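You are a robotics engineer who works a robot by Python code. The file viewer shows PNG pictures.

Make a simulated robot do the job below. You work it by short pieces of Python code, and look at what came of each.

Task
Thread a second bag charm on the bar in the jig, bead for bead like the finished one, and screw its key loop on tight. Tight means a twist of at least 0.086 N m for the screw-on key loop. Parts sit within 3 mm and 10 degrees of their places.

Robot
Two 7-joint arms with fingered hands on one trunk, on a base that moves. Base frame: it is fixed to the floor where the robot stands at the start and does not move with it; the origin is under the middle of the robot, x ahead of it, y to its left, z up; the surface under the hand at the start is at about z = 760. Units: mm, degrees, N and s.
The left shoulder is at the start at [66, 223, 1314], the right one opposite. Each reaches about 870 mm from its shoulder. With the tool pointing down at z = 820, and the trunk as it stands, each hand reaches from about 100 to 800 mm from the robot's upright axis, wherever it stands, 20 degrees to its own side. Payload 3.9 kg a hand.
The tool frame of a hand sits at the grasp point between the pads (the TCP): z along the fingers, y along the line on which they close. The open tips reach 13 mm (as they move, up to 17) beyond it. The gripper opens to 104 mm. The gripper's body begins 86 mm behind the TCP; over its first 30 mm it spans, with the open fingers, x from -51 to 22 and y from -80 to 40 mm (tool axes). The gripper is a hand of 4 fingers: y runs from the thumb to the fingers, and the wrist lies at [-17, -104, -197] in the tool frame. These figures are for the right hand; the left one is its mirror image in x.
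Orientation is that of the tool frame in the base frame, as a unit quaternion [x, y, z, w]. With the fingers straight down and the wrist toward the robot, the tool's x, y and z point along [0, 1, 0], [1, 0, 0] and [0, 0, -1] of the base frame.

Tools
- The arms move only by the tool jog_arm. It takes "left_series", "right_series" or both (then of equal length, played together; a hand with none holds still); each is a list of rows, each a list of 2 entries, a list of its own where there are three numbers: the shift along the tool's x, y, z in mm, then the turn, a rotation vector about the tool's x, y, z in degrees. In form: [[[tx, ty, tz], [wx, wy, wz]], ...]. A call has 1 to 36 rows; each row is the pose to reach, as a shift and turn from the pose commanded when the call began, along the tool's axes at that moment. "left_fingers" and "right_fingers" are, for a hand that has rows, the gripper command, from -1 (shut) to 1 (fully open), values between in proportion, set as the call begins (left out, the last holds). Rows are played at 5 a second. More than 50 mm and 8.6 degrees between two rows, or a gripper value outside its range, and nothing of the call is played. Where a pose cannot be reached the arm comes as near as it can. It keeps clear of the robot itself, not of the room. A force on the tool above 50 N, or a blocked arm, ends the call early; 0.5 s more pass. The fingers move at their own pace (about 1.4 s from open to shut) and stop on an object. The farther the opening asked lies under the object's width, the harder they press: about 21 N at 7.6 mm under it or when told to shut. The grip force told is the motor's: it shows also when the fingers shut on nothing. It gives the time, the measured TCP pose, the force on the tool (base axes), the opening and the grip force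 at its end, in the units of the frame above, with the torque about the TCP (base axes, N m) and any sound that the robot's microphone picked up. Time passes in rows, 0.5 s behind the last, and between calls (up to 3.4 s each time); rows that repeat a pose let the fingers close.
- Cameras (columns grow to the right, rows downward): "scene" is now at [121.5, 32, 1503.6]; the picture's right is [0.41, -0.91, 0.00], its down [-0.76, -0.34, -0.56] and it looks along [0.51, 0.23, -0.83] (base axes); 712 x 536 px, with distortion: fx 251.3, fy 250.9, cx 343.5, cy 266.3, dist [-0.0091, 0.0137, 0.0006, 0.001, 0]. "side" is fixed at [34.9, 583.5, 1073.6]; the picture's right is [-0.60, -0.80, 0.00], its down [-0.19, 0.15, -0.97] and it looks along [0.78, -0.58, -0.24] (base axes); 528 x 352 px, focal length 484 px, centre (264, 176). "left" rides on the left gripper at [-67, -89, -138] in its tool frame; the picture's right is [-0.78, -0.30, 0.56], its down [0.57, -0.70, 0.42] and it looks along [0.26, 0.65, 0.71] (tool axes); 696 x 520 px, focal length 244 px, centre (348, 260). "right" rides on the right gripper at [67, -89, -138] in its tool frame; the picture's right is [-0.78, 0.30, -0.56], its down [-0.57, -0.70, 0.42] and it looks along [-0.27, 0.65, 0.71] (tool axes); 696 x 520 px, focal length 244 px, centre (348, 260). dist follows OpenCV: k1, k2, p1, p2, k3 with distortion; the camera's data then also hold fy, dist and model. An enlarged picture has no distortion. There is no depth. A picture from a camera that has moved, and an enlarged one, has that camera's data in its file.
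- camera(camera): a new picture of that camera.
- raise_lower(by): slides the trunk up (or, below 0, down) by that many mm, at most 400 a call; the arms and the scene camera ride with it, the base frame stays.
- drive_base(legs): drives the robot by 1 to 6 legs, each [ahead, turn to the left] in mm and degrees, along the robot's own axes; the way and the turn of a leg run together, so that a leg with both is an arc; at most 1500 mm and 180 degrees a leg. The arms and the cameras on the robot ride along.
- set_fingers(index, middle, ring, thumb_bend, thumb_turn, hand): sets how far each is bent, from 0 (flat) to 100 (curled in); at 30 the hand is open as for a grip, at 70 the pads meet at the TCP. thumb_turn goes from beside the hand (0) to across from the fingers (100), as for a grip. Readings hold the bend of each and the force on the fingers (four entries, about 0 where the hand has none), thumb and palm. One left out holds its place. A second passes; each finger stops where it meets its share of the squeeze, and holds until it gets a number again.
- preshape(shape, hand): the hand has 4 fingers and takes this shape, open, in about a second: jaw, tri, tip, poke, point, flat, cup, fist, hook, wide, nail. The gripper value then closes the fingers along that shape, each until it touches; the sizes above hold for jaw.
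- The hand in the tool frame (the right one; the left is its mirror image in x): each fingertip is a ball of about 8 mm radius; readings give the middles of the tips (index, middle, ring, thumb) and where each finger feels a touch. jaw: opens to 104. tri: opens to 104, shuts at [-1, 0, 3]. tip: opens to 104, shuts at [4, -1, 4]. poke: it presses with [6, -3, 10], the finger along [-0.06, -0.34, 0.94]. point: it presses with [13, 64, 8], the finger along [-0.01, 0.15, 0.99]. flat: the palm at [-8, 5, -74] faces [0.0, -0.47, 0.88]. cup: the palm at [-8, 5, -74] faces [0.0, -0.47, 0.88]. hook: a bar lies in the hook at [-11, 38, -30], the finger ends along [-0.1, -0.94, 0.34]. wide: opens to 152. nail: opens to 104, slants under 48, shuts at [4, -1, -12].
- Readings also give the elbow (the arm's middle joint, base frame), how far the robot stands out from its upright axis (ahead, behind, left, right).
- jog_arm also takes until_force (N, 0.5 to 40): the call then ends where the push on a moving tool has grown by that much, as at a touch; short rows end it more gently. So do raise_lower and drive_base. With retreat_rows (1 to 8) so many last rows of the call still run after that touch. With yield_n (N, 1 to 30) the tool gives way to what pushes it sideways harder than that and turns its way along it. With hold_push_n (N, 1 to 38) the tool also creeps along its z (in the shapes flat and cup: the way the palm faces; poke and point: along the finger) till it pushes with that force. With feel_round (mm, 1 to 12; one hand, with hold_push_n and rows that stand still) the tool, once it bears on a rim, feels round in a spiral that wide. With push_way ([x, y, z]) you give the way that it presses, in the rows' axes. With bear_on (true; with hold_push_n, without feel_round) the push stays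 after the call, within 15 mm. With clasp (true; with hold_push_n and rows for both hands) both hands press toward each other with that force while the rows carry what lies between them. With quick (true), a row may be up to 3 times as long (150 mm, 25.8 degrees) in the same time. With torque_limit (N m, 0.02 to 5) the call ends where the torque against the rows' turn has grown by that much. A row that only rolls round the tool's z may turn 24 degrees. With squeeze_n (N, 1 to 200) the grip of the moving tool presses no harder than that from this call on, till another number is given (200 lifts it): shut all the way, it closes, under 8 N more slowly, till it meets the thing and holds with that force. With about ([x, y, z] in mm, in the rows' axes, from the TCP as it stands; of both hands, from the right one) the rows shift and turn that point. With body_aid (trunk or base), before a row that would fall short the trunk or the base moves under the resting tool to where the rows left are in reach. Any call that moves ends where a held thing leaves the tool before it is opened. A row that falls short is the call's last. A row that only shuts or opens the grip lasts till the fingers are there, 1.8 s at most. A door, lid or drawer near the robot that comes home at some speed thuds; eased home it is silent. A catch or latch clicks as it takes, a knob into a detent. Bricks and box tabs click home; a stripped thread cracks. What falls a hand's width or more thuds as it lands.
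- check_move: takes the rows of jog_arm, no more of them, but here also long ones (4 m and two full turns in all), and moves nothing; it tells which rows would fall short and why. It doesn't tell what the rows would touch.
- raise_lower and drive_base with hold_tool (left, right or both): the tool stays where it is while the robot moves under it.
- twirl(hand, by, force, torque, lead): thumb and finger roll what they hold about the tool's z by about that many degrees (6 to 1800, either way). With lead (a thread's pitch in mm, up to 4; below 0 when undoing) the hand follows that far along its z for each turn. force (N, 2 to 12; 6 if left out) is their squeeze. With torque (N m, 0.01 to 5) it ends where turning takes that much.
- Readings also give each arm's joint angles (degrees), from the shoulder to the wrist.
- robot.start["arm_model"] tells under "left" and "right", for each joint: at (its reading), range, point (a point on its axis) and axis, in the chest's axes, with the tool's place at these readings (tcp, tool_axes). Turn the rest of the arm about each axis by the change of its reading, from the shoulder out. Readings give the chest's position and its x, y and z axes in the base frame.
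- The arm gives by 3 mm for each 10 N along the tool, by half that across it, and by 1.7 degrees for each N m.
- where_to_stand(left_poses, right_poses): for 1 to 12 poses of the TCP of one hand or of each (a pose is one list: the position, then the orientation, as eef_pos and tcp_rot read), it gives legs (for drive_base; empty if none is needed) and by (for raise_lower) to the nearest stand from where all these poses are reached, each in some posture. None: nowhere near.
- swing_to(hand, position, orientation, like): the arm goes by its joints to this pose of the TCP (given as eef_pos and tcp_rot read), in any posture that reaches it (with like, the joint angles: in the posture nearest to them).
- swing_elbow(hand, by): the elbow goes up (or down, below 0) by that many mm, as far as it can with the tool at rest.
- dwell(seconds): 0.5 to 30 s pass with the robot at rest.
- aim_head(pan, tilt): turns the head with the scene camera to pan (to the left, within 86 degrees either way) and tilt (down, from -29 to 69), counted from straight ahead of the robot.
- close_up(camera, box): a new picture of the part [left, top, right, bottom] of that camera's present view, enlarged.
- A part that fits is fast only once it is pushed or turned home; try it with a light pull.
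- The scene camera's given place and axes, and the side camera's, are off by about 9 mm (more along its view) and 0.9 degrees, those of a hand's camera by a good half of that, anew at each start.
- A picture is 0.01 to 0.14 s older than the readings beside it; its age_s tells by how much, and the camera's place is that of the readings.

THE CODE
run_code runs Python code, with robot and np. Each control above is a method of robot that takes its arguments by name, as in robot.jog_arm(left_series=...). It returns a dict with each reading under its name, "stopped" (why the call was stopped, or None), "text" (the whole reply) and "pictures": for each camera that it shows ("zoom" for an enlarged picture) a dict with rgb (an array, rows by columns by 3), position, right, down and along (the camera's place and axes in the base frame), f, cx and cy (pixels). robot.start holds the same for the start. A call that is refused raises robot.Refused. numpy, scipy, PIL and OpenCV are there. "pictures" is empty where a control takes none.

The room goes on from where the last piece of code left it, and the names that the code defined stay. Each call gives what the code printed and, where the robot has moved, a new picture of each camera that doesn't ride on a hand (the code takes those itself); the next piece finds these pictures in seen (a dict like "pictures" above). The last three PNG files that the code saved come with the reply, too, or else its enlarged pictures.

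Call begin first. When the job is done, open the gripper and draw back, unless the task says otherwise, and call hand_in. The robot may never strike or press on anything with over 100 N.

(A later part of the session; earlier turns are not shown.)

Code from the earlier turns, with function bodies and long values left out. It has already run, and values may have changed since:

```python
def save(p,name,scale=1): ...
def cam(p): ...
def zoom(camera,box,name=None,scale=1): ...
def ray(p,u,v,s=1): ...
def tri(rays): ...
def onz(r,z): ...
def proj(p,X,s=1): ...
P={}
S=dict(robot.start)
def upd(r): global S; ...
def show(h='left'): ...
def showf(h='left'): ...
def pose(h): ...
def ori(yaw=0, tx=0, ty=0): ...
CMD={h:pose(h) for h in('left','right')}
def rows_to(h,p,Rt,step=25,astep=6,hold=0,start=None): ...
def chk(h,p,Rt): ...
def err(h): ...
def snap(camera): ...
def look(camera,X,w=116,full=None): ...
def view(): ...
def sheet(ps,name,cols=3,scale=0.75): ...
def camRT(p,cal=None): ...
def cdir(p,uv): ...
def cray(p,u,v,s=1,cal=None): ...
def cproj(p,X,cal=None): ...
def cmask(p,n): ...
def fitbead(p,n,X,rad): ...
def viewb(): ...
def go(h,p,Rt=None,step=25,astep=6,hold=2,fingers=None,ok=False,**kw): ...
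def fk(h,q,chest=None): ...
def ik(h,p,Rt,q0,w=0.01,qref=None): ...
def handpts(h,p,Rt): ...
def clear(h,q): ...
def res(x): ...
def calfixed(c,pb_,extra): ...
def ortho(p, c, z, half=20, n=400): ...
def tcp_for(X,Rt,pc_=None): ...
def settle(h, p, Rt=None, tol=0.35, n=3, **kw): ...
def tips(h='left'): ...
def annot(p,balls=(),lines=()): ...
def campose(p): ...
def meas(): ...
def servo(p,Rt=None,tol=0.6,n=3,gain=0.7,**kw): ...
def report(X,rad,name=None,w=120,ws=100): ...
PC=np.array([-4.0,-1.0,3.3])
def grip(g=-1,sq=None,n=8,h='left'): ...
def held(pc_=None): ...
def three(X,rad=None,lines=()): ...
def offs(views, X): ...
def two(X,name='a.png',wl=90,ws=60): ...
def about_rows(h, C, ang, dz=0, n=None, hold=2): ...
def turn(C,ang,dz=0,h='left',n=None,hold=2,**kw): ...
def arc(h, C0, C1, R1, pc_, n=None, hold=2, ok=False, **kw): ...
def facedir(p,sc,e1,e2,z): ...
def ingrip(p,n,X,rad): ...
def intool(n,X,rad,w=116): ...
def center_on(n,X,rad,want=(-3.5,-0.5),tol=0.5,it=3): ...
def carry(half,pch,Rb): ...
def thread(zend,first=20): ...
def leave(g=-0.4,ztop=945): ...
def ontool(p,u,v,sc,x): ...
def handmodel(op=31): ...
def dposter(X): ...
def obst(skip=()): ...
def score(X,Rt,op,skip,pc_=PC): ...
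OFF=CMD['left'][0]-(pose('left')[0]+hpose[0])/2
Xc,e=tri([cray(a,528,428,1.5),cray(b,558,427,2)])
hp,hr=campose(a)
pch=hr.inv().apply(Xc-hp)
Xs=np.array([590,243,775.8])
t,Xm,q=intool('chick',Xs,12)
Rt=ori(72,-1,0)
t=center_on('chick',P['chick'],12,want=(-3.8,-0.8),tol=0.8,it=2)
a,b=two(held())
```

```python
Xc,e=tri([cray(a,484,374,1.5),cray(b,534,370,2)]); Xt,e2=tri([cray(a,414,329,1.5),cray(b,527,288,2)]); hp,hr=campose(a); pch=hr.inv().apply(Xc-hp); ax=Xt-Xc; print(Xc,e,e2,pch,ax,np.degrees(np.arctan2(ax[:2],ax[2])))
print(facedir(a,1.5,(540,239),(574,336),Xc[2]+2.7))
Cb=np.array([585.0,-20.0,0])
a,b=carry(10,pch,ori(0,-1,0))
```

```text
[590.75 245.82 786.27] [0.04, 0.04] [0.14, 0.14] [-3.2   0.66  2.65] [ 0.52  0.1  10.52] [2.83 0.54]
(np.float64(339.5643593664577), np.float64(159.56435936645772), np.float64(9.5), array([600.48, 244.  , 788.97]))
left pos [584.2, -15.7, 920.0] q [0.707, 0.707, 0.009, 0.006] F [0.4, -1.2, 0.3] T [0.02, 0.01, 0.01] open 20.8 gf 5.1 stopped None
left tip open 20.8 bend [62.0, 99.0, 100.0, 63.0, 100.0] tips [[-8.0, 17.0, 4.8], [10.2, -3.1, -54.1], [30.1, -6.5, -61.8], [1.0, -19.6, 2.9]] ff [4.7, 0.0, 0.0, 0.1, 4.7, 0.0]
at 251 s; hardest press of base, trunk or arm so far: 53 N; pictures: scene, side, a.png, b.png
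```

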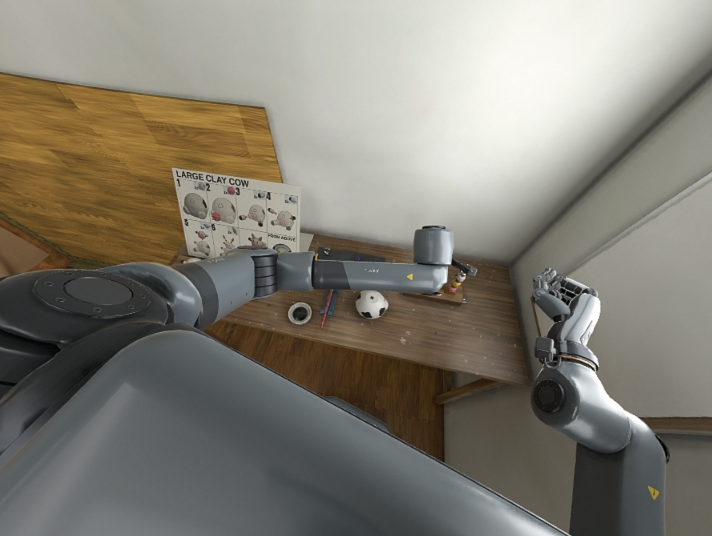

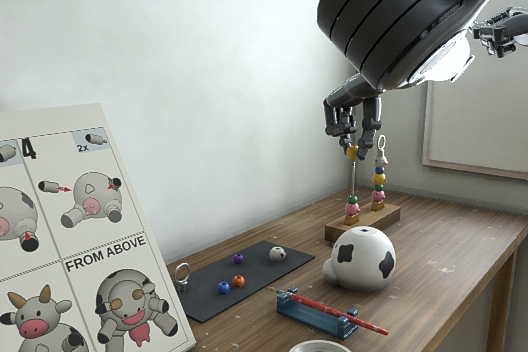

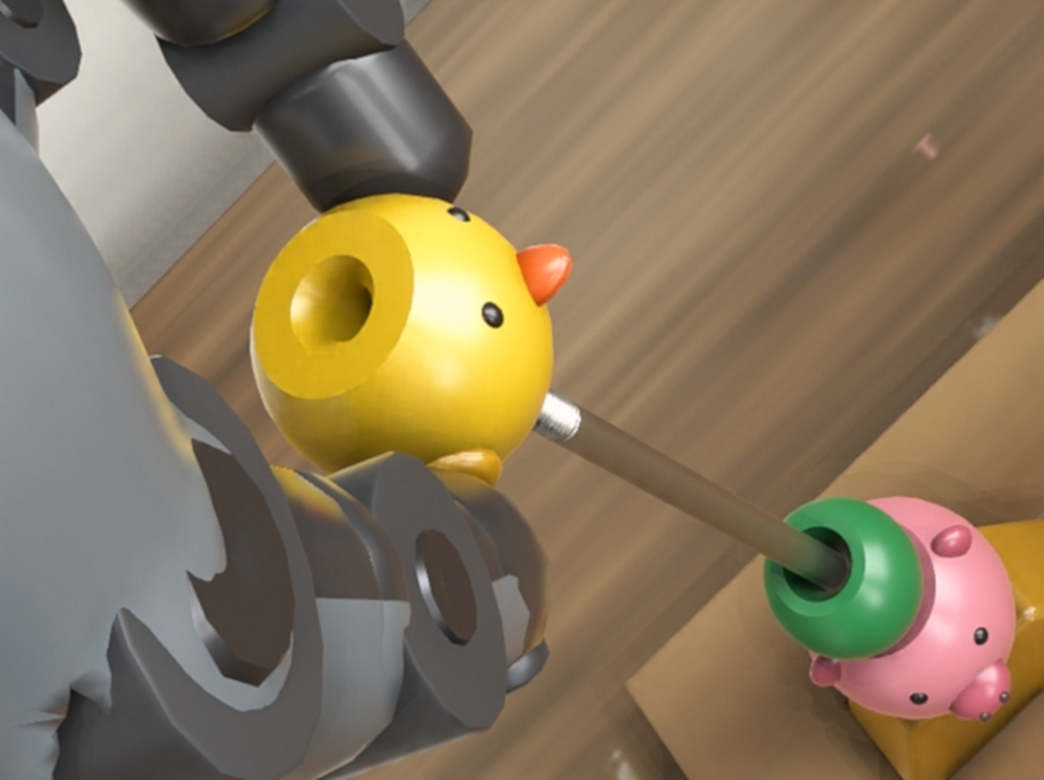

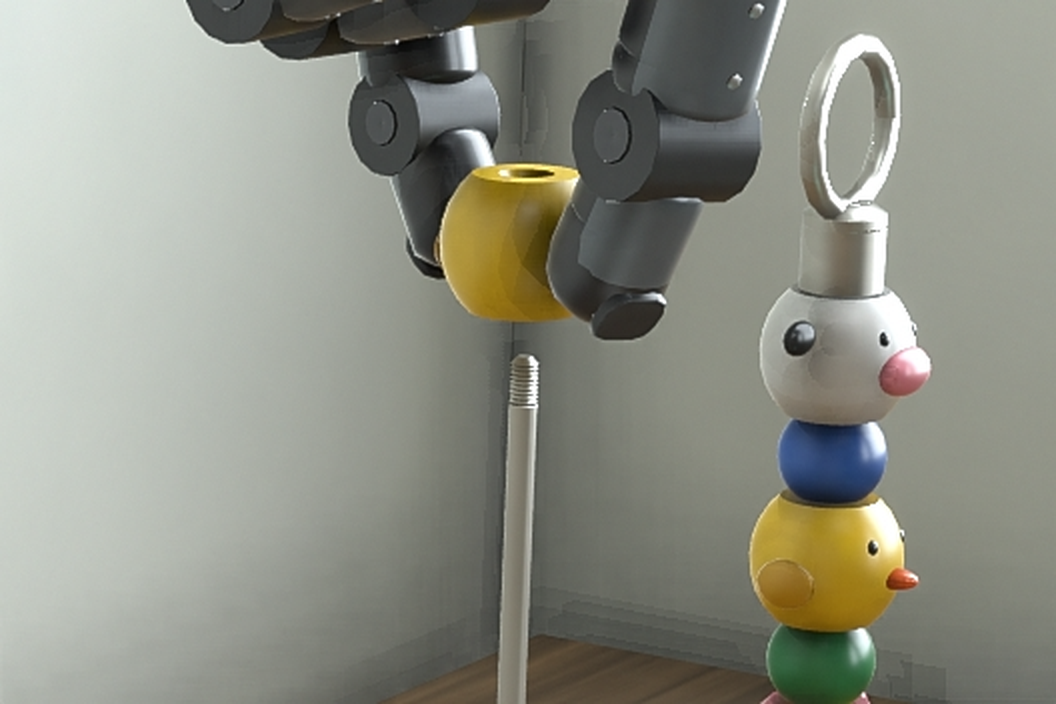

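```python
d=offs([(a,1.5,(560,417),(815,562),[(332,299),(401,345)]),(b,2,(525,358),(512,700),[(525,173),(525,243)])],held()); print(d)
print(facedir(a,1.5,(458,214),(492,314),920))
go('left',CMD['left'][0]+d*0.9+[0,0,-2],hold=3)
r=go('left',CMD['left'][0]+[0,0,-14],step=1.3,until_force=2.5,ok=True,hold=3); show(); print(S.get('left_mean force'))
if not r['stopped']:
    r=go('left',CMD['left'][0]+[0,0,-16],step=2,until_force=2.5,ok=True,hold=3); show(); showf(); print(S.get('left_mean force'))
a,b=two(P['tip']+[0,0,-10])
```

```text
left n [-0.55  0.83  0.01] off [0.82 1.29]
side n [0.74 0.67 0.  ] off [0.98 0.61]
[ 0.04 -1.24  0.  ]
(np.float64(267.0508439075858), np.float64(87.05084390758577), np.float64(9.7), array([584.48, -28.31, 920.  ]))
left pos [583.1, -18.1, 902.9] q [0.707, 0.707, 0.009, 0.006] F [-1.0, 0.3, 0.5] T [-0.02, 0.03, -0.05] open 19.9 gf 3.2 stopped None
[0.11, 0.31, -0.18]
left pos [584.4, -17.4, 886.9] q [0.707, 0.707, 0.009, 0.006] F [-0.2, -0.4, 0.3] T [0.01, 0.01, 0.01] open 19.9 gf 3.2 stopped None
left tip open 19.9 bend [62.0, 97.0, 99.0, 63.0, 100.0] tips [[-8.0, 17.0, 4.8], [10.7, -2.7, -52.6], [30.0, -5.8, -59.7], [0.3, -19.0, 3.5]] ff [3.6, 0.0, 0.0, 0.1, 3.7, 0.0]
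[-0.25, -0.05, -0.17]
at 257 s; hardest press of base, trunk or arm so far: 53 N; pictures: scene, side, a.png, b.png
```

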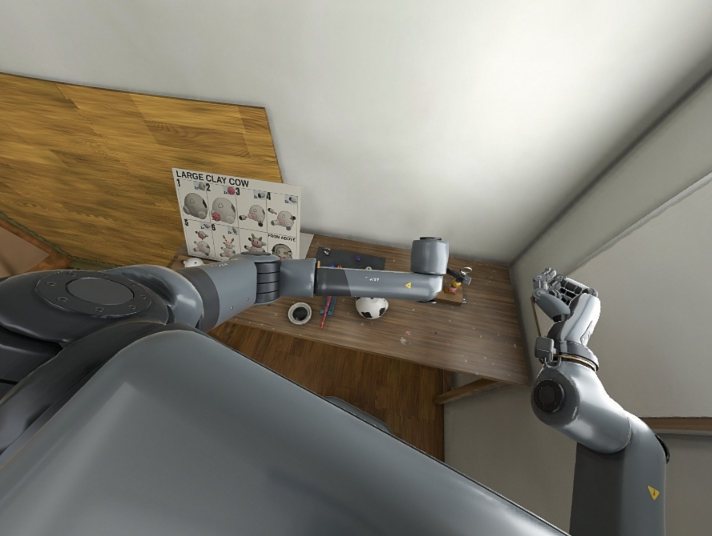

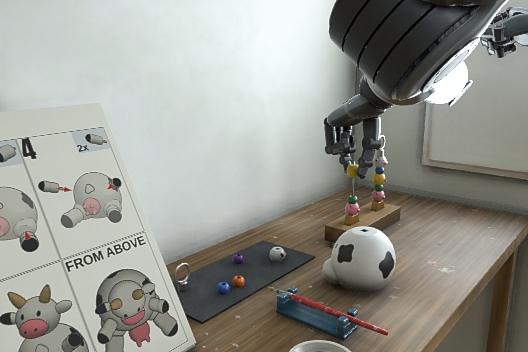

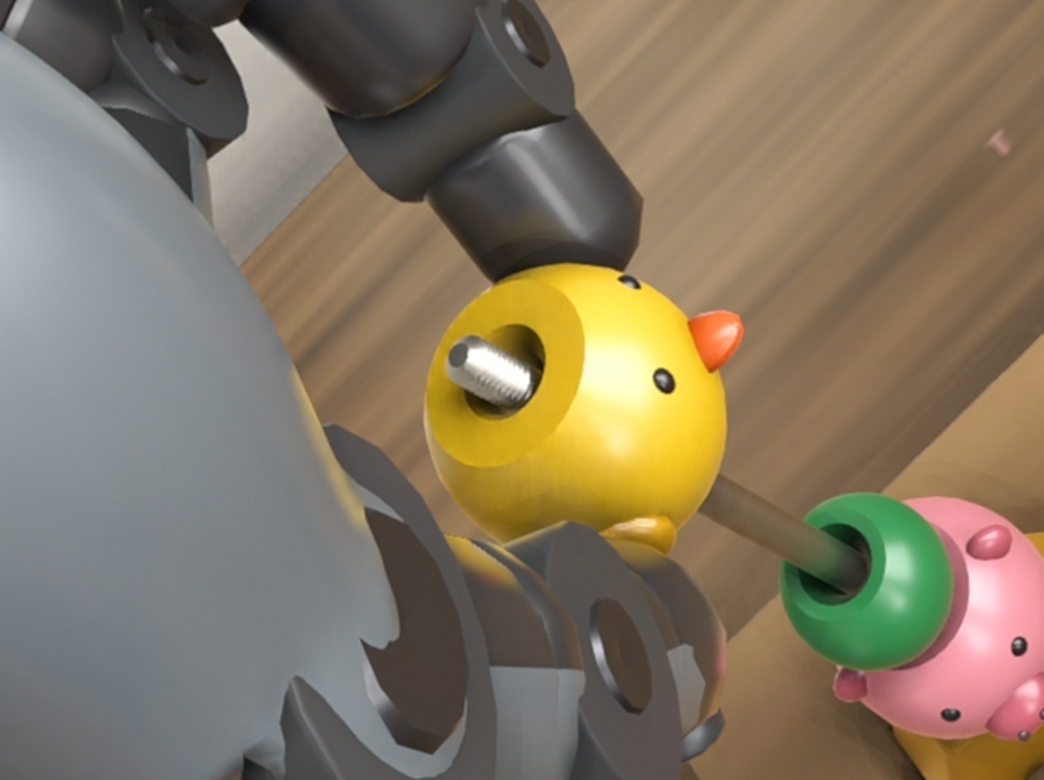

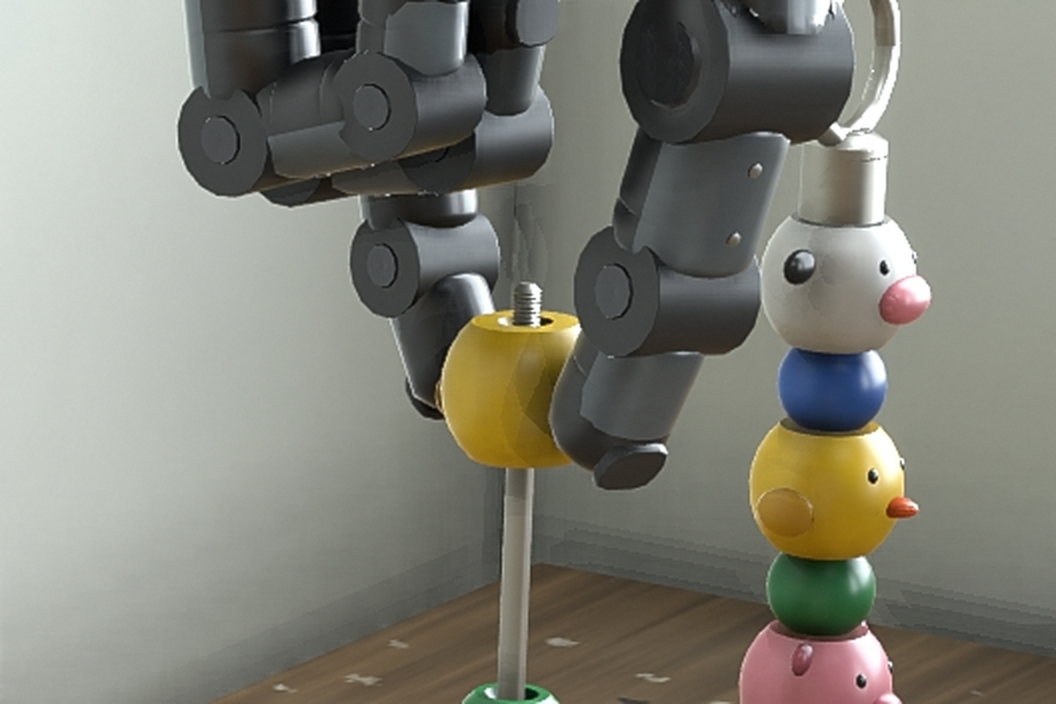

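```python
C=CMD['left'][0]+CMD['left'][1].apply([-3.0,0.6,2.6])
r=turn(C,-73.5,-15,n=28,until_force=3.5,hold=3); show(); showf(); print(S.get('left_mean force'))
if not r['stopped']:
    r=go('left',np.r_[CMD['left'][0][:2],853.5],step=1.5,until_force=2.5,ok=True,hold=3); show(); showf(); print(S.get('left_mean force'),meas()[0])
a,b=two(held())
```

```text
left pos [586.1, -20.7, 871.7] q [0.99, 0.142, 0.003, 0.009] F [0.4, 0.2, 0.0] T [0.01, -0.03, -0.02] open 19.8 gf 3.0 stopped None
left tip open 19.8 bend [62.0, 97.0, 99.0, 63.0, 100.0] tips [[-8.0, 17.0, 4.8], [10.7, -2.7, -52.6], [30.0, -5.8, -59.7], [0.3, -19.0, 3.5]] ff [3.5, 0.1, 0.1, 0.0, 3.6, 0.1]
[-0.05, 0.28, -0.19]
left pos [586.1, -19.1, 854.1] q [0.99, 0.142, 0.003, 0.009] F [-0.8, -0.8, 0.9] T [0.0, 0.04, 0.01] open 19.8 gf 3.1 stopped None
left tip open 19.8 bend [62.0, 97.0, 99.0, 63.0, 100.0] tips [[-8.0, 17.0, 4.8], [10.7, -2.7, -52.6], [30.0, -5.8, -59.7], [0.3, -19.0, 3.5]] ff [3.5, 0.0, 0.0, 0.0, 3.5, 0.0]
[0.49, -0.02, -0.08] [585.92 -19.16 853.53]
at 267 s; hardest press of base, trunk or arm so far: 53 N; pictures: scene, side, a.png, b.png
```

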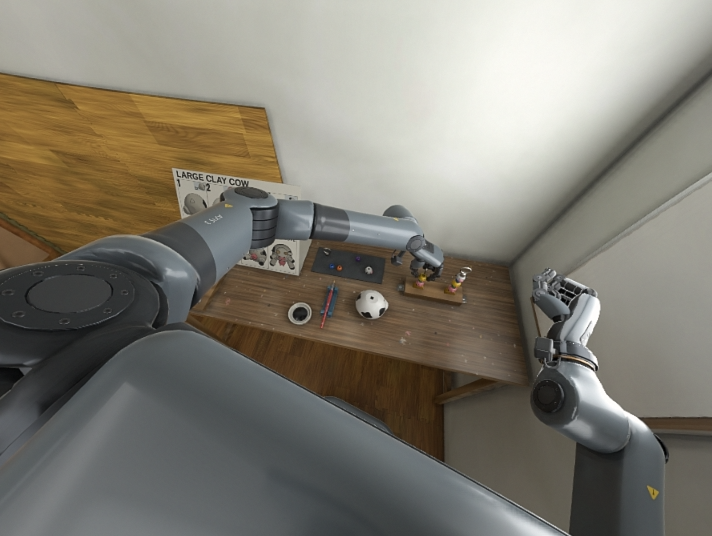

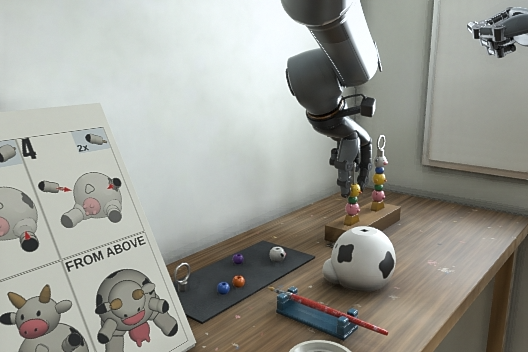

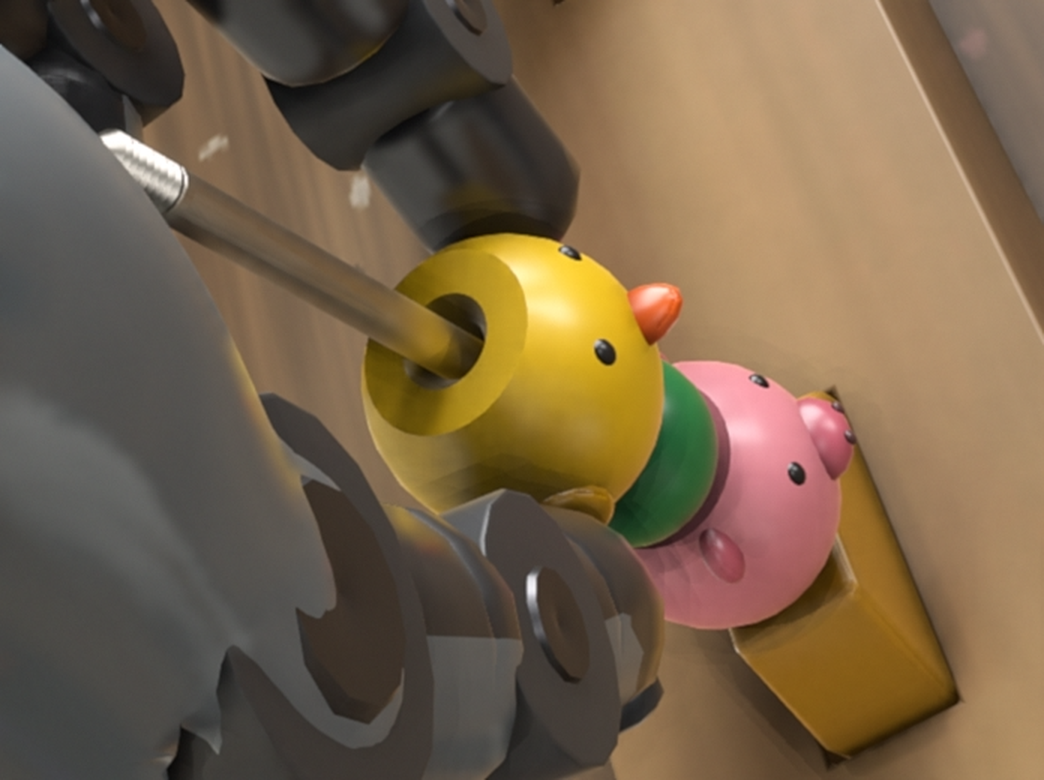

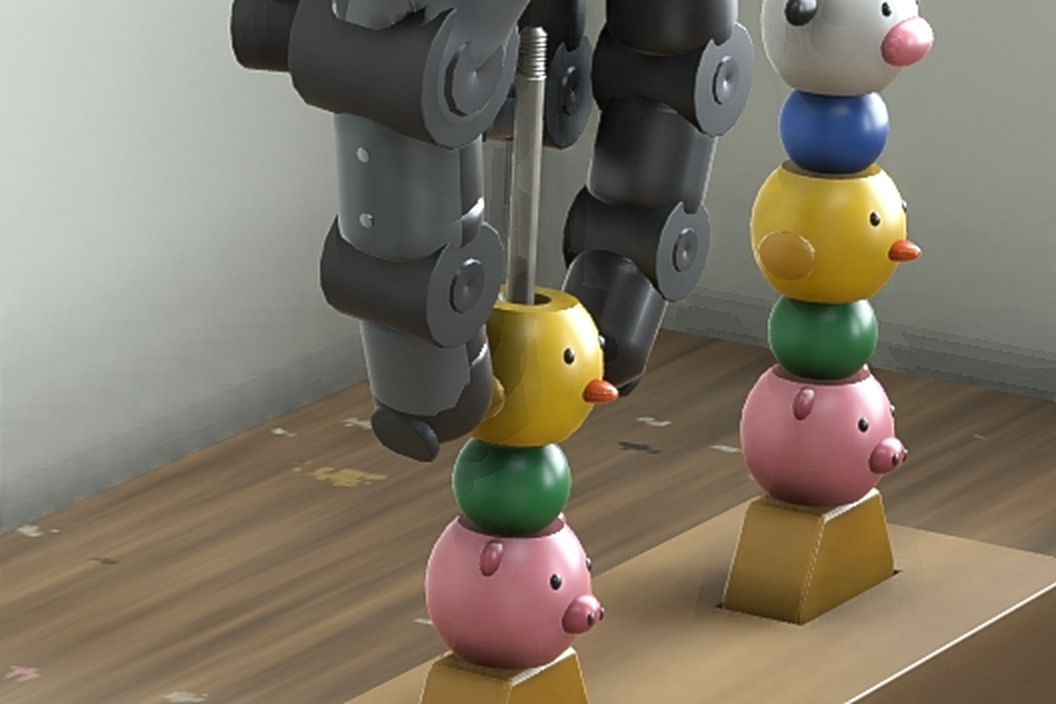

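```python
print(facedir(a,1.5,(569,252),(604,351),853.5),facedir(a,1.5,(759,380),(796,473),817.5))
r=go('left',CMD['left'][0]+[0,0,-1.7],step=0.8,until_force=2,ok=True,hold=3); print(S.get('left_mean force'))
r=grip(-0.3,None,6); showf()
a,b=two(held())
```

```text
(np.float64(194.0307339198324), np.float64(14.030733919832386), np.float64(9.6), array([573.89, -23.88, 853.5 ])) (np.float64(193.701911438921), np.float64(13.701911438921002), np.float64(9.9), array([575.61, -24.9 , 817.5 ]))
[-0.24, 0.16, 0.87]
left tip open 35.0 bend [56.0, 93.0, 95.0, 57.0, 100.0] tips [[-9.2, 25.2, 4.3], [10.5, -2.3, -46.7], [29.4, -7.1, -54.2], [0.7, -27.1, 3.2]] ff [0.1, 0.1, 0.0, 0.0, 0.1, 0.0]
at 271 s; hardest press of base, trunk or arm so far: 53 N; pictures: scene, side, a.png, b.png
```

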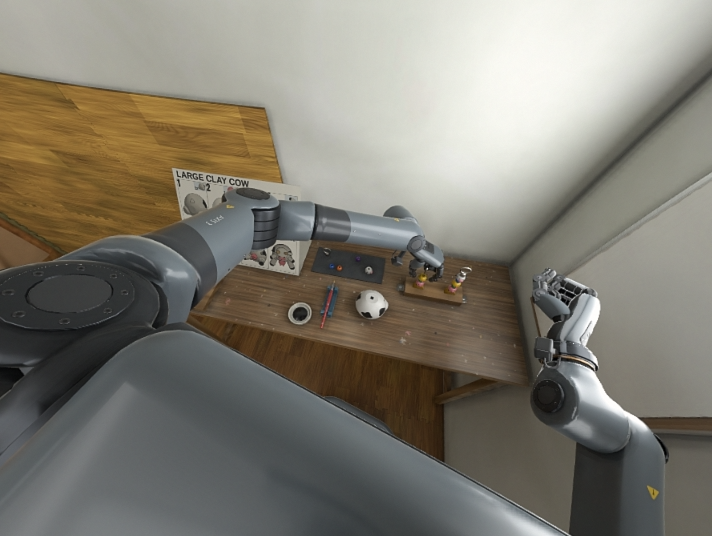

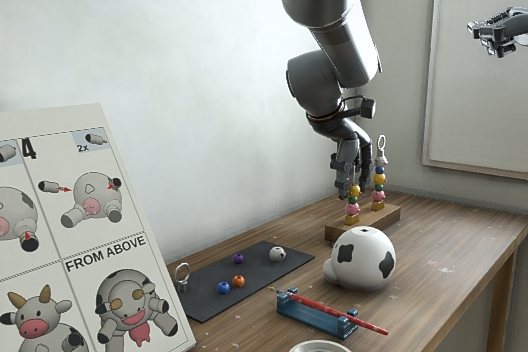

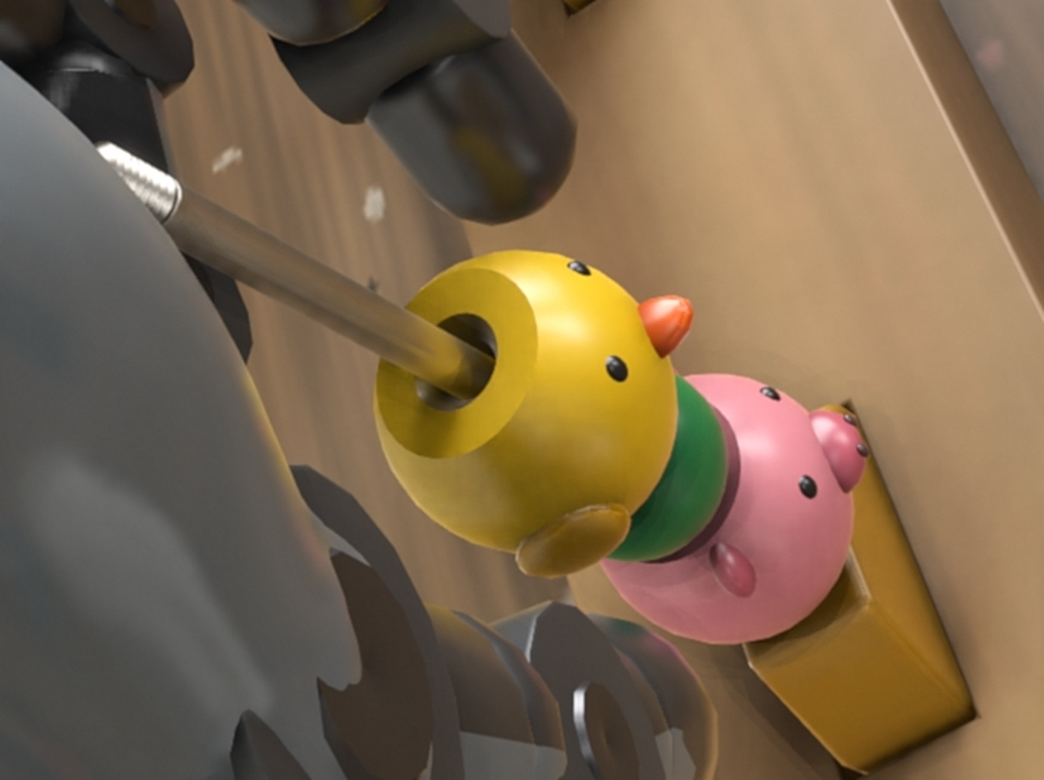

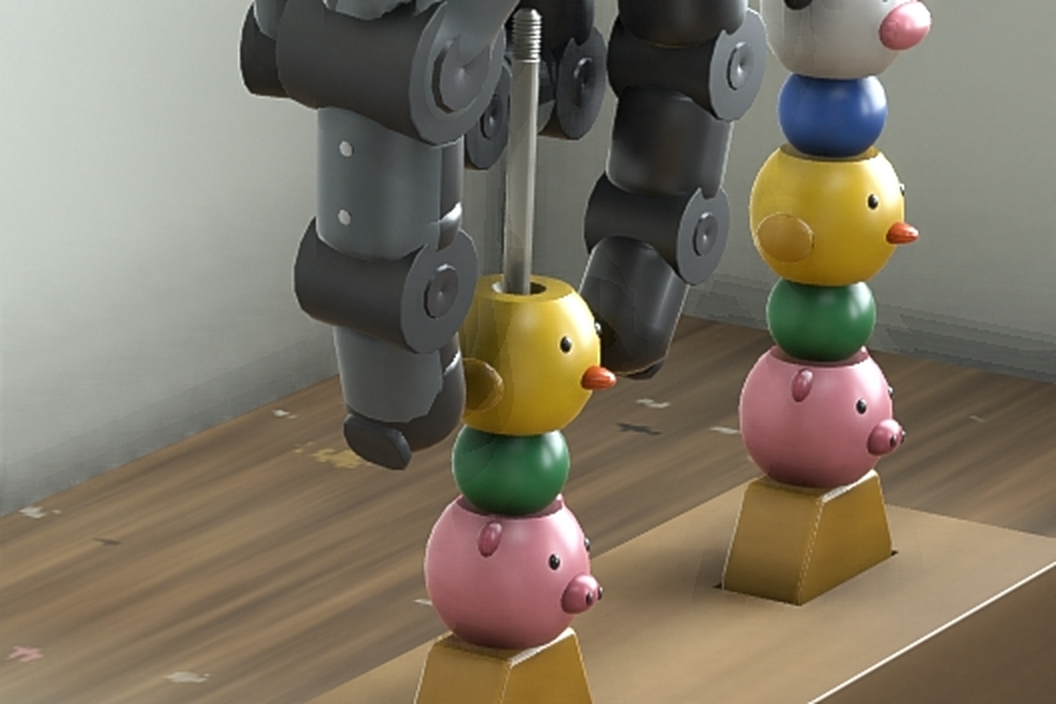

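```python
print(facedir(a,1.5,(579,268),(616,368),851.5))
go('left',CMD['left'][0]+CMD['left'][1].apply([1.5,0,0]),hold=1)
go('left',np.r_[CMD['left'][0][:2],950],step=8,until_force=4)
for yaw in(-10,0,10,20,30,40): print(yaw,{k:round(float(v),1) for k,v in score(P['blue']+[0,0,2],ori(yaw),30,('chick','blue')).items() if v<40})
Rt=ori(15)
go('left',tcp_for(P['blue']+[10,-30,170],Rt),Rt,fingers=-0.42,step=20)
go('left',tcp_for(P['blue']+[0,0,50],Rt),Rt,step=12); go('left',tcp_for(P['blue']+[0,0,14],Rt),Rt,step=4,until_force=3); show(); showf()
t=center_on('blue',P['blue'],8.5,tol=0.7)
a,b=report(P['blue'],8.5)
```

```text
(np.float64(195.06612128716762), np.float64(15.066121287167633), np.float64(9.8), array([573.38, -22.64, 851.5 ]))
-10 {'loop': 2.2, 'orange': 9.6}
0 {'loop': 4.6, 'orange': 13.3}
10 {'loop': 4.4, 'orange': 16.8}
20 {'loop': 5.9, 'orange': 18.4}
30 {'loop': 8.5, 'orange': 15.1}
40 {'loop': 5.6, 'orange': 11.6}
left pos [544.6, 279.0, 789.6] q [0.611, 0.792, 0.001, 0.0] F [0.2, 0.5, 0.1] T [0.06, 0.03, 0.01] open 31.6 gf 0.1 stopped None
left tip open 31.6 bend [59.0, 93.0, 95.0, 58.0, 100.0] tips [[-8.3, 21.4, 3.5], [10.5, -2.3, -46.7], [29.4, -7.1, -54.2], [-0.1, -24.3, 2.8]] ff [0.0, 0.0, 0.0, 0.0, 0.1, 0.0]
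in tool [-4.27  0.26 18.68] 0.91
in tool [-4.53  0.12 18.82] 0.91
in tool [-4.06 -1.57 17.84] 0.9
in tool [-3.73 -0.56 17.84] 0.91
at 288 s; hardest press of base, trunk or arm so far: 53 N; pictures: scene, side, a.png, b.png
```

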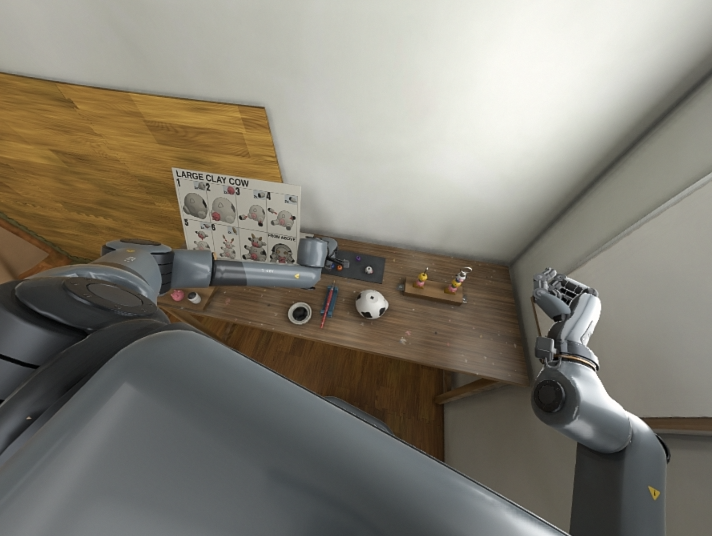

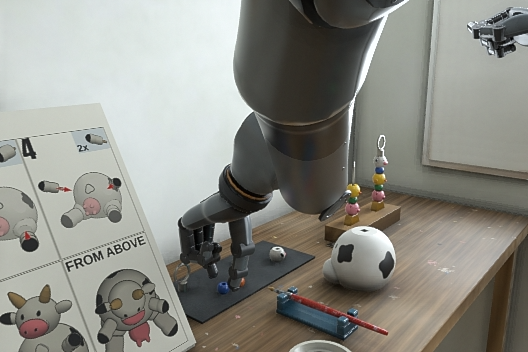

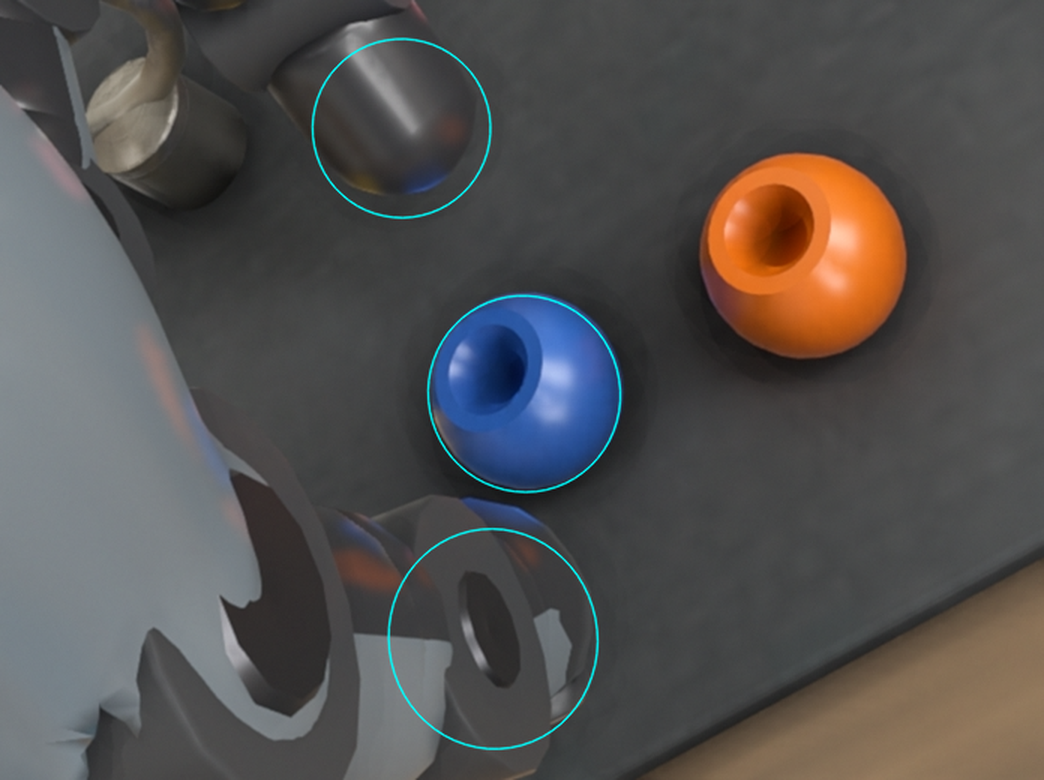

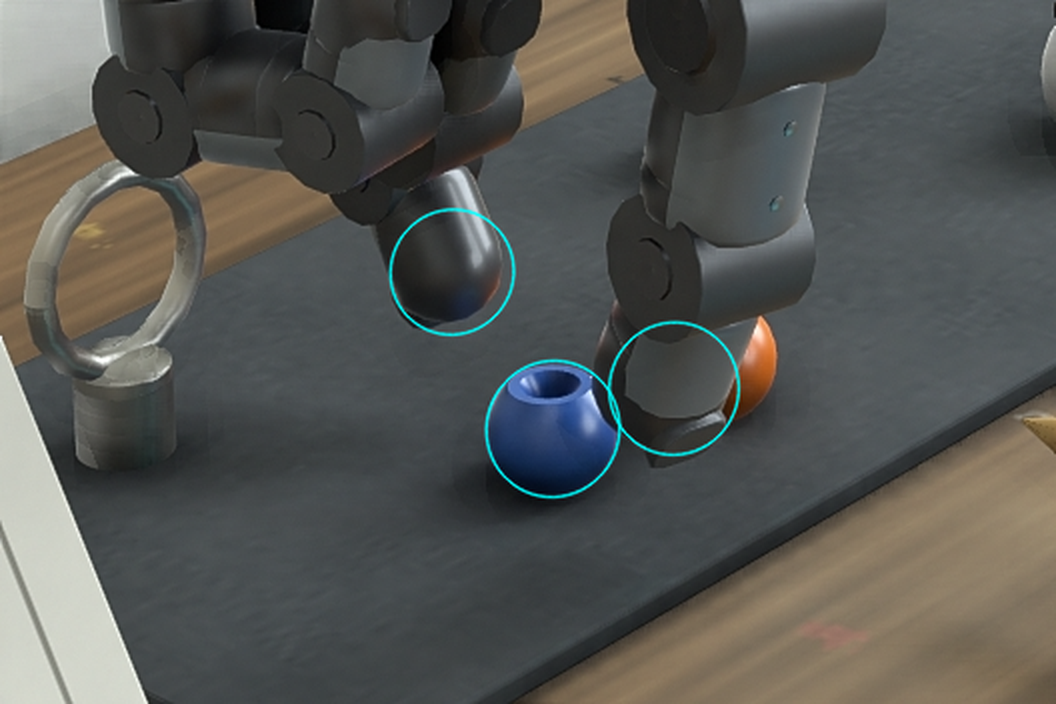

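```python
for ty in(0,4,8):
  for yaw in(-30,-20,-10,20,26,32,38): print(ty,yaw,{k:round(float(v),1) for k,v in score(P['blue']+[0,0,1.5],ori(yaw,0,ty),31,('chick','blue')).items() if v<40})
```

```text
0 -30 {'poster': 27.1, 'loop': 2.1, 'orange': 1.8}
0 -20 {'poster': 37.3, 'loop': -0.4, 'orange': 5.9}
0 -10 {'loop': 1.8, 'orange': 9.8}
0 20 {'loop': 5.8, 'orange': 18.6}
0 26 {'loop': 7.6, 'orange': 16.6}
0 32 {'loop': 7.4, 'orange': 14.6}
0 38 {'loop': 5.6, 'orange': 12.4}
4 -30 {'poster': 36.9, 'loop': 5.9, 'orange': 1.9}
4 -20 {'loop': 3.5, 'orange': 5.9}
4 -10 {'loop': 4.6, 'orange': 9.9}
4 20 {'loop': 6.3, 'orange': 18.6}
4 26 {'loop': 7.5, 'orange': 16.6}
4 32 {'loop': 8.2, 'orange': 14.5}
4 38 {'loop': 5.9, 'orange': 12.4}
8 -30 {'loop': 9.8, 'orange': 1.9}
8 -20 {'loop': 7.4, 'orange': 6.0}
8 -10 {'loop': 7.6, 'orange': 9.9}
8 20 {'loop': 7.2, 'orange': 18.5}
8 26 {'loop': 7.6, 'orange': 16.5}
8 32 {'loop': 8.9, 'orange': 14.5}
8 38 {'loop': 6.3, 'orange': 12.3}
at 288 s; hardest press of base, trunk or arm so far: 53 N; pictures: none, as the robot has not moved
```

```python
Rt=ori(28)
arc('left',None,CMD['left'][0]+CMD['left'][1].apply(PC)+[0,0,-5],Rt,PC,until_force=2.5)
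t=center_on('blue',P['blue'],8.5,tol=0.8,it=2)
def down_to_mat(t,zt=4.3):
    c0=CMD['left']; tgt=c0[0]+[0,0,-(t[2]-zt)]
    r=go('left',tgt,step=0.8,until_force=2,ok=True,hold=3)
    if r['stopped']: CMD['left']=(np.r_[c0[0][:2],CMD['left'][0][2]],c0[1])
    upd(robot.dwell(seconds=1)); show(); showf(); print(S['left_mean force'],meas()[0])
down_to_mat(t); print(intool('blue',P['blue'],8.5))
a,b=report(P['blue'],8.5)
```

```text
in tool [-3.72 -1.1  11.33] 0.91
left pos [543.3, 277.5, 778.1] q [0.515, 0.857, 0.0, 0.002] F [-0.3, 0.2, 0.9] T [-0.01, 0.02, -0.04] open 31.6 gf 0.0 stopped None
left tip open 31.6 bend [59.0, 93.0, 95.0, 58.0, 100.0] tips [[-8.3, 21.4, 3.5], [10.5, -2.3, -46.7], [29.4, -7.1, -54.2], [-0.1, -24.3, 2.8]] ff [0.0, 0.0, 0.1, 0.0, 0.0, 0.0]
[-0.13, -0.19, 0.06] [544.01 278.38 777.49]
(array([-3.97, -1.15,  5.25]), array([544.86, 274.34, 772.24]), 0.9047619047619048)
at 293 s; hardest press of base, trunk or arm so far: 53 N; pictures: scene, side, a.png, b.png
```

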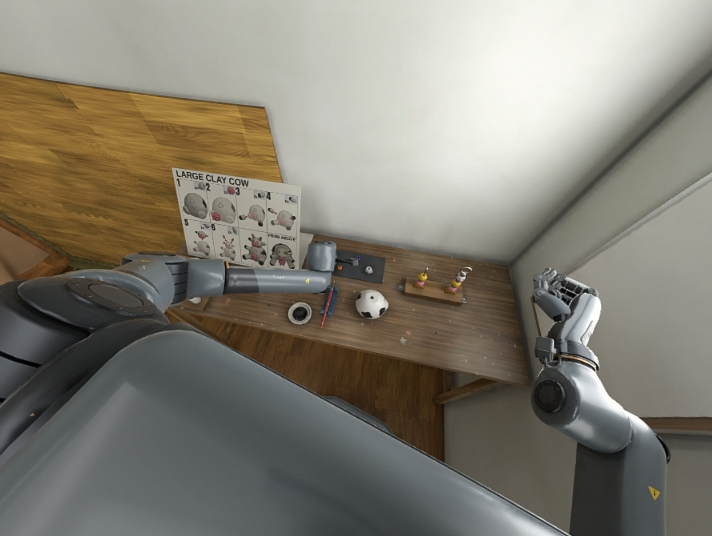

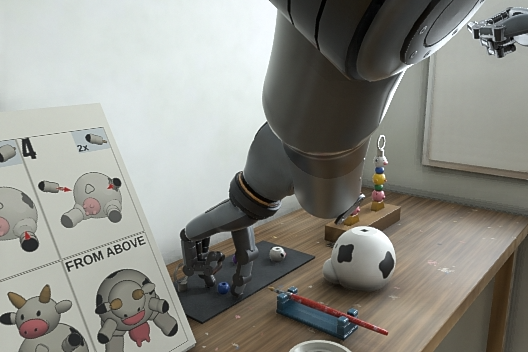

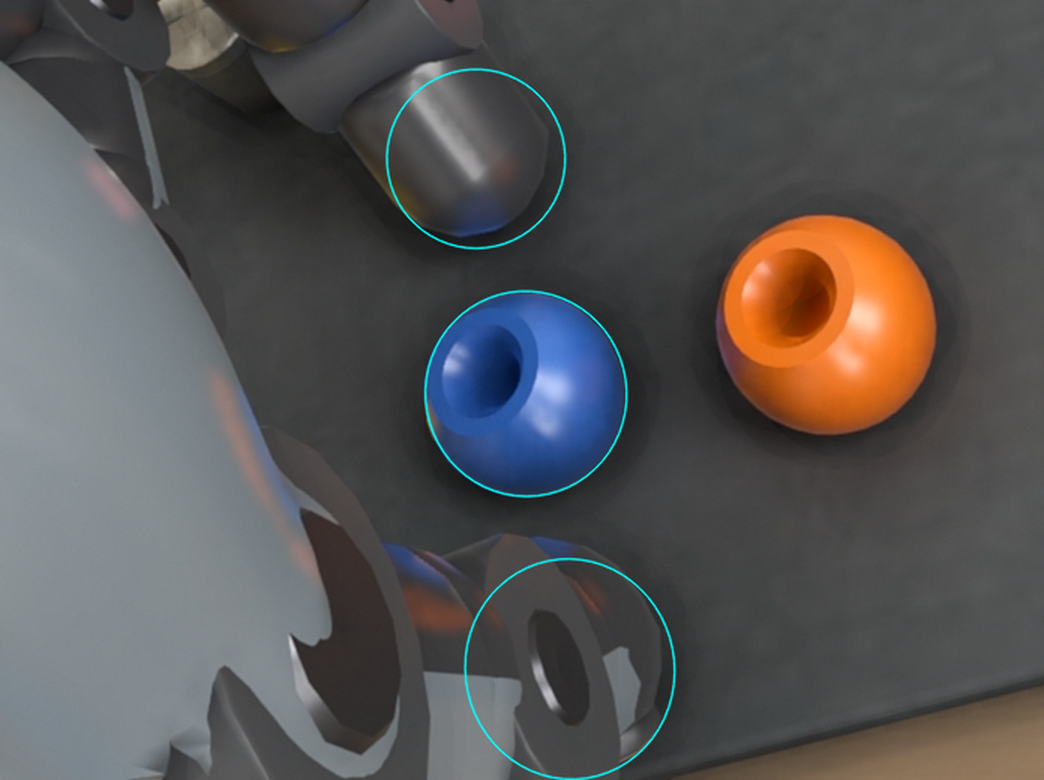

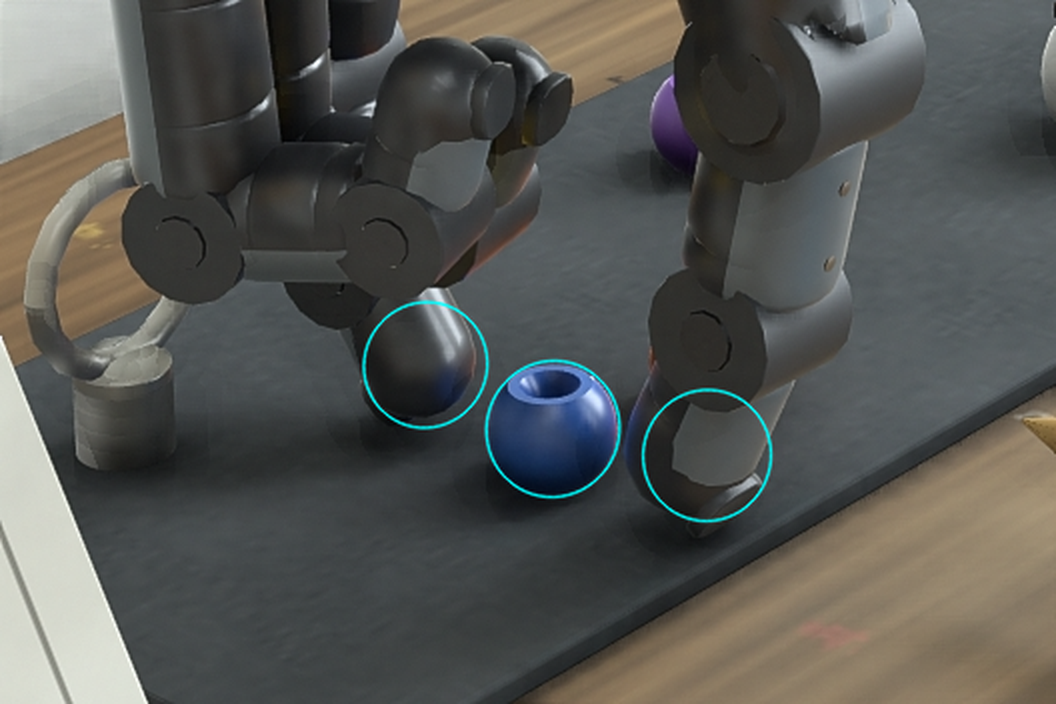

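```python
go('left',CMD['left'][0]+[0,0,-1.0],hold=4); print(S.get('left_mean force'),S['left_finger forces'],meas()[0])
r=grip(-1,4.5,10); show(); showf(); print(S.get('left_mean force'))
go('left',CMD['left'][0]+[0,0,14],step=3,hold=6); showf()
a,b=two(held())
```

```text
[-0.01, 0.03, 0.48] [0.1, 0.1, 0.0, 0.0, 0.6, 0.0] [543.39 278.23 777.41]
left pos [543.6, 275.7, 777.0] q [0.515, 0.857, 0.0, 0.001] F [-0.3, -0.9, 2.2] T [-0.04, 0.06, 0.03] open 12.8 gf 4.8 stopped None
left tip open 12.8 bend [67.0, 99.0, 100.0, 65.0, 100.0] tips [[-7.9, 12.5, 5.1], [11.0, -2.9, -55.2], [30.0, -5.9, -61.1], [1.6, -14.0, 2.8]] ff [4.1, 0.1, 0.1, 0.0, 5.9, 0.0]
[-0.4, -0.5, 2.25]
left tip open 11.9 bend [67.0, 99.0, 100.0, 66.0, 100.0] tips [[-7.9, 12.5, 5.1], [11.0, -2.9, -55.2], [30.0, -5.9, -61.1], [-0.3, -14.5, 3.3]] ff [4.1, 0.0, 0.0, 0.0, 4.1, 0.0]
at 299 s; hardest press of base, trunk or arm so far: 53 N; pictures: scene, side, a.png, b.png
```

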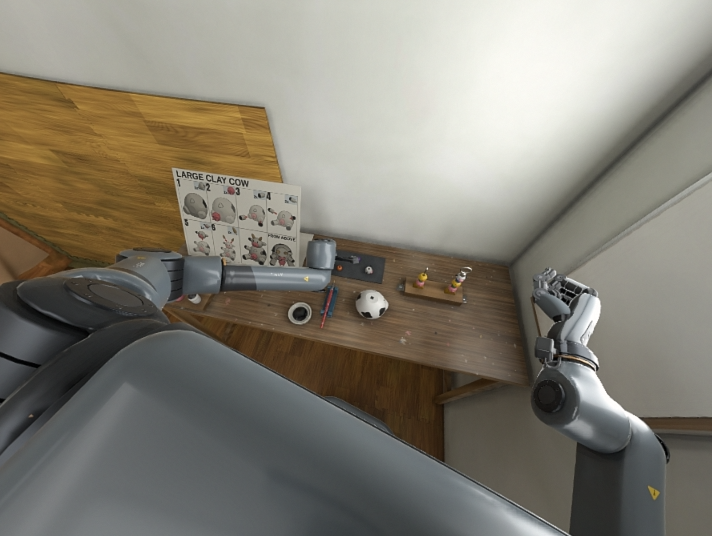

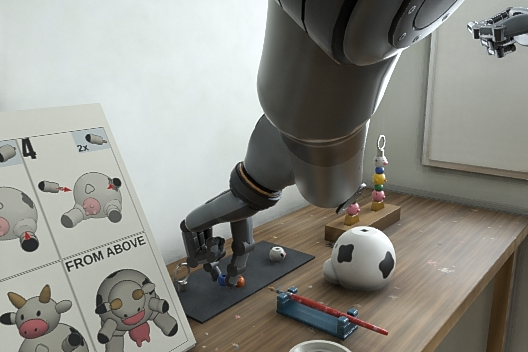

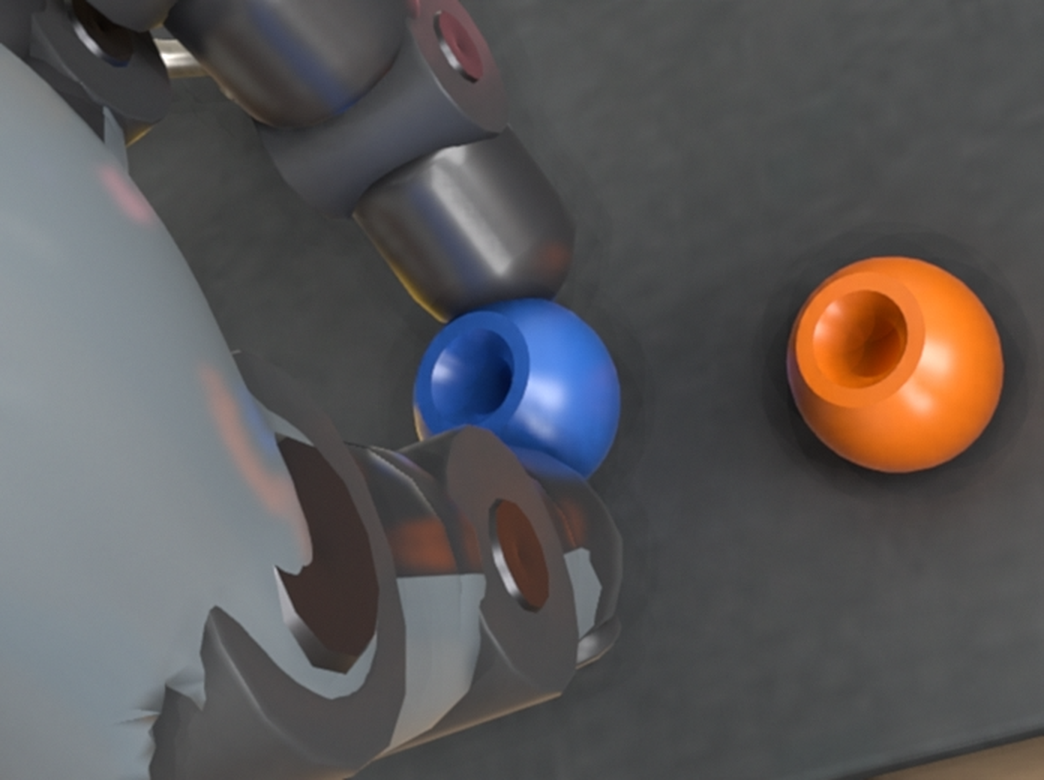

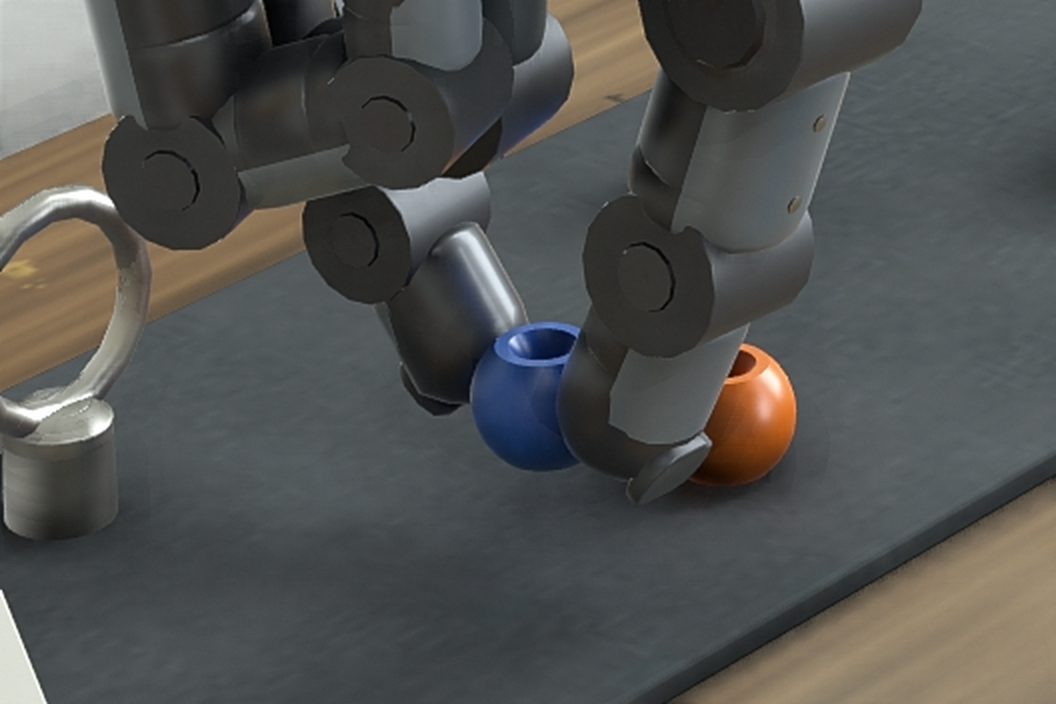

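```python
Xc,e=tri([cray(a,517,399,1.5),cray(b,546,396,2)]); Xt,e2=tri([cray(a,471,374,1.5),cray(b,542,344,2)]); hp,hr=campose(a); pch=hr.inv().apply(Xc-hp); ax=Xt-Xc; print(Xc,e,e2,pch,ax,np.degrees(np.arctan2(ax[:2],ax[2])))
Cb=np.array([585.0,-21.0,0])
a,b=carry(6,pch,ori(0))
```

```text
[543.2  274.79 785.04] [0.21, 0.21] [0.28, 0.28] [-2.71 -0.24  6.74] [0.15 0.27 6.44] [1.37 2.38]
left pos [585.1, -18.6, 919.0] q [0.708, 0.707, 0.002, -0.001] F [0.1, 0.2, 0.2] T [-0.05, 0.01, -0.02] open 10.6 gf 4.5 stopped None
left tip open 10.6 bend [67.0, 99.0, 100.0, 67.0, 100.0] tips [[-7.9, 12.5, 5.1], [11.0, -2.9, -55.2], [30.0, -5.9, -61.1], [-0.3, -14.5, 3.3]] ff [3.8, 0.0, 0.0, 0.0, 3.7, 0.1]
at 307 s; hardest press of base, trunk or arm so far: 53 N; pictures: scene, side, a.png, b.png
```

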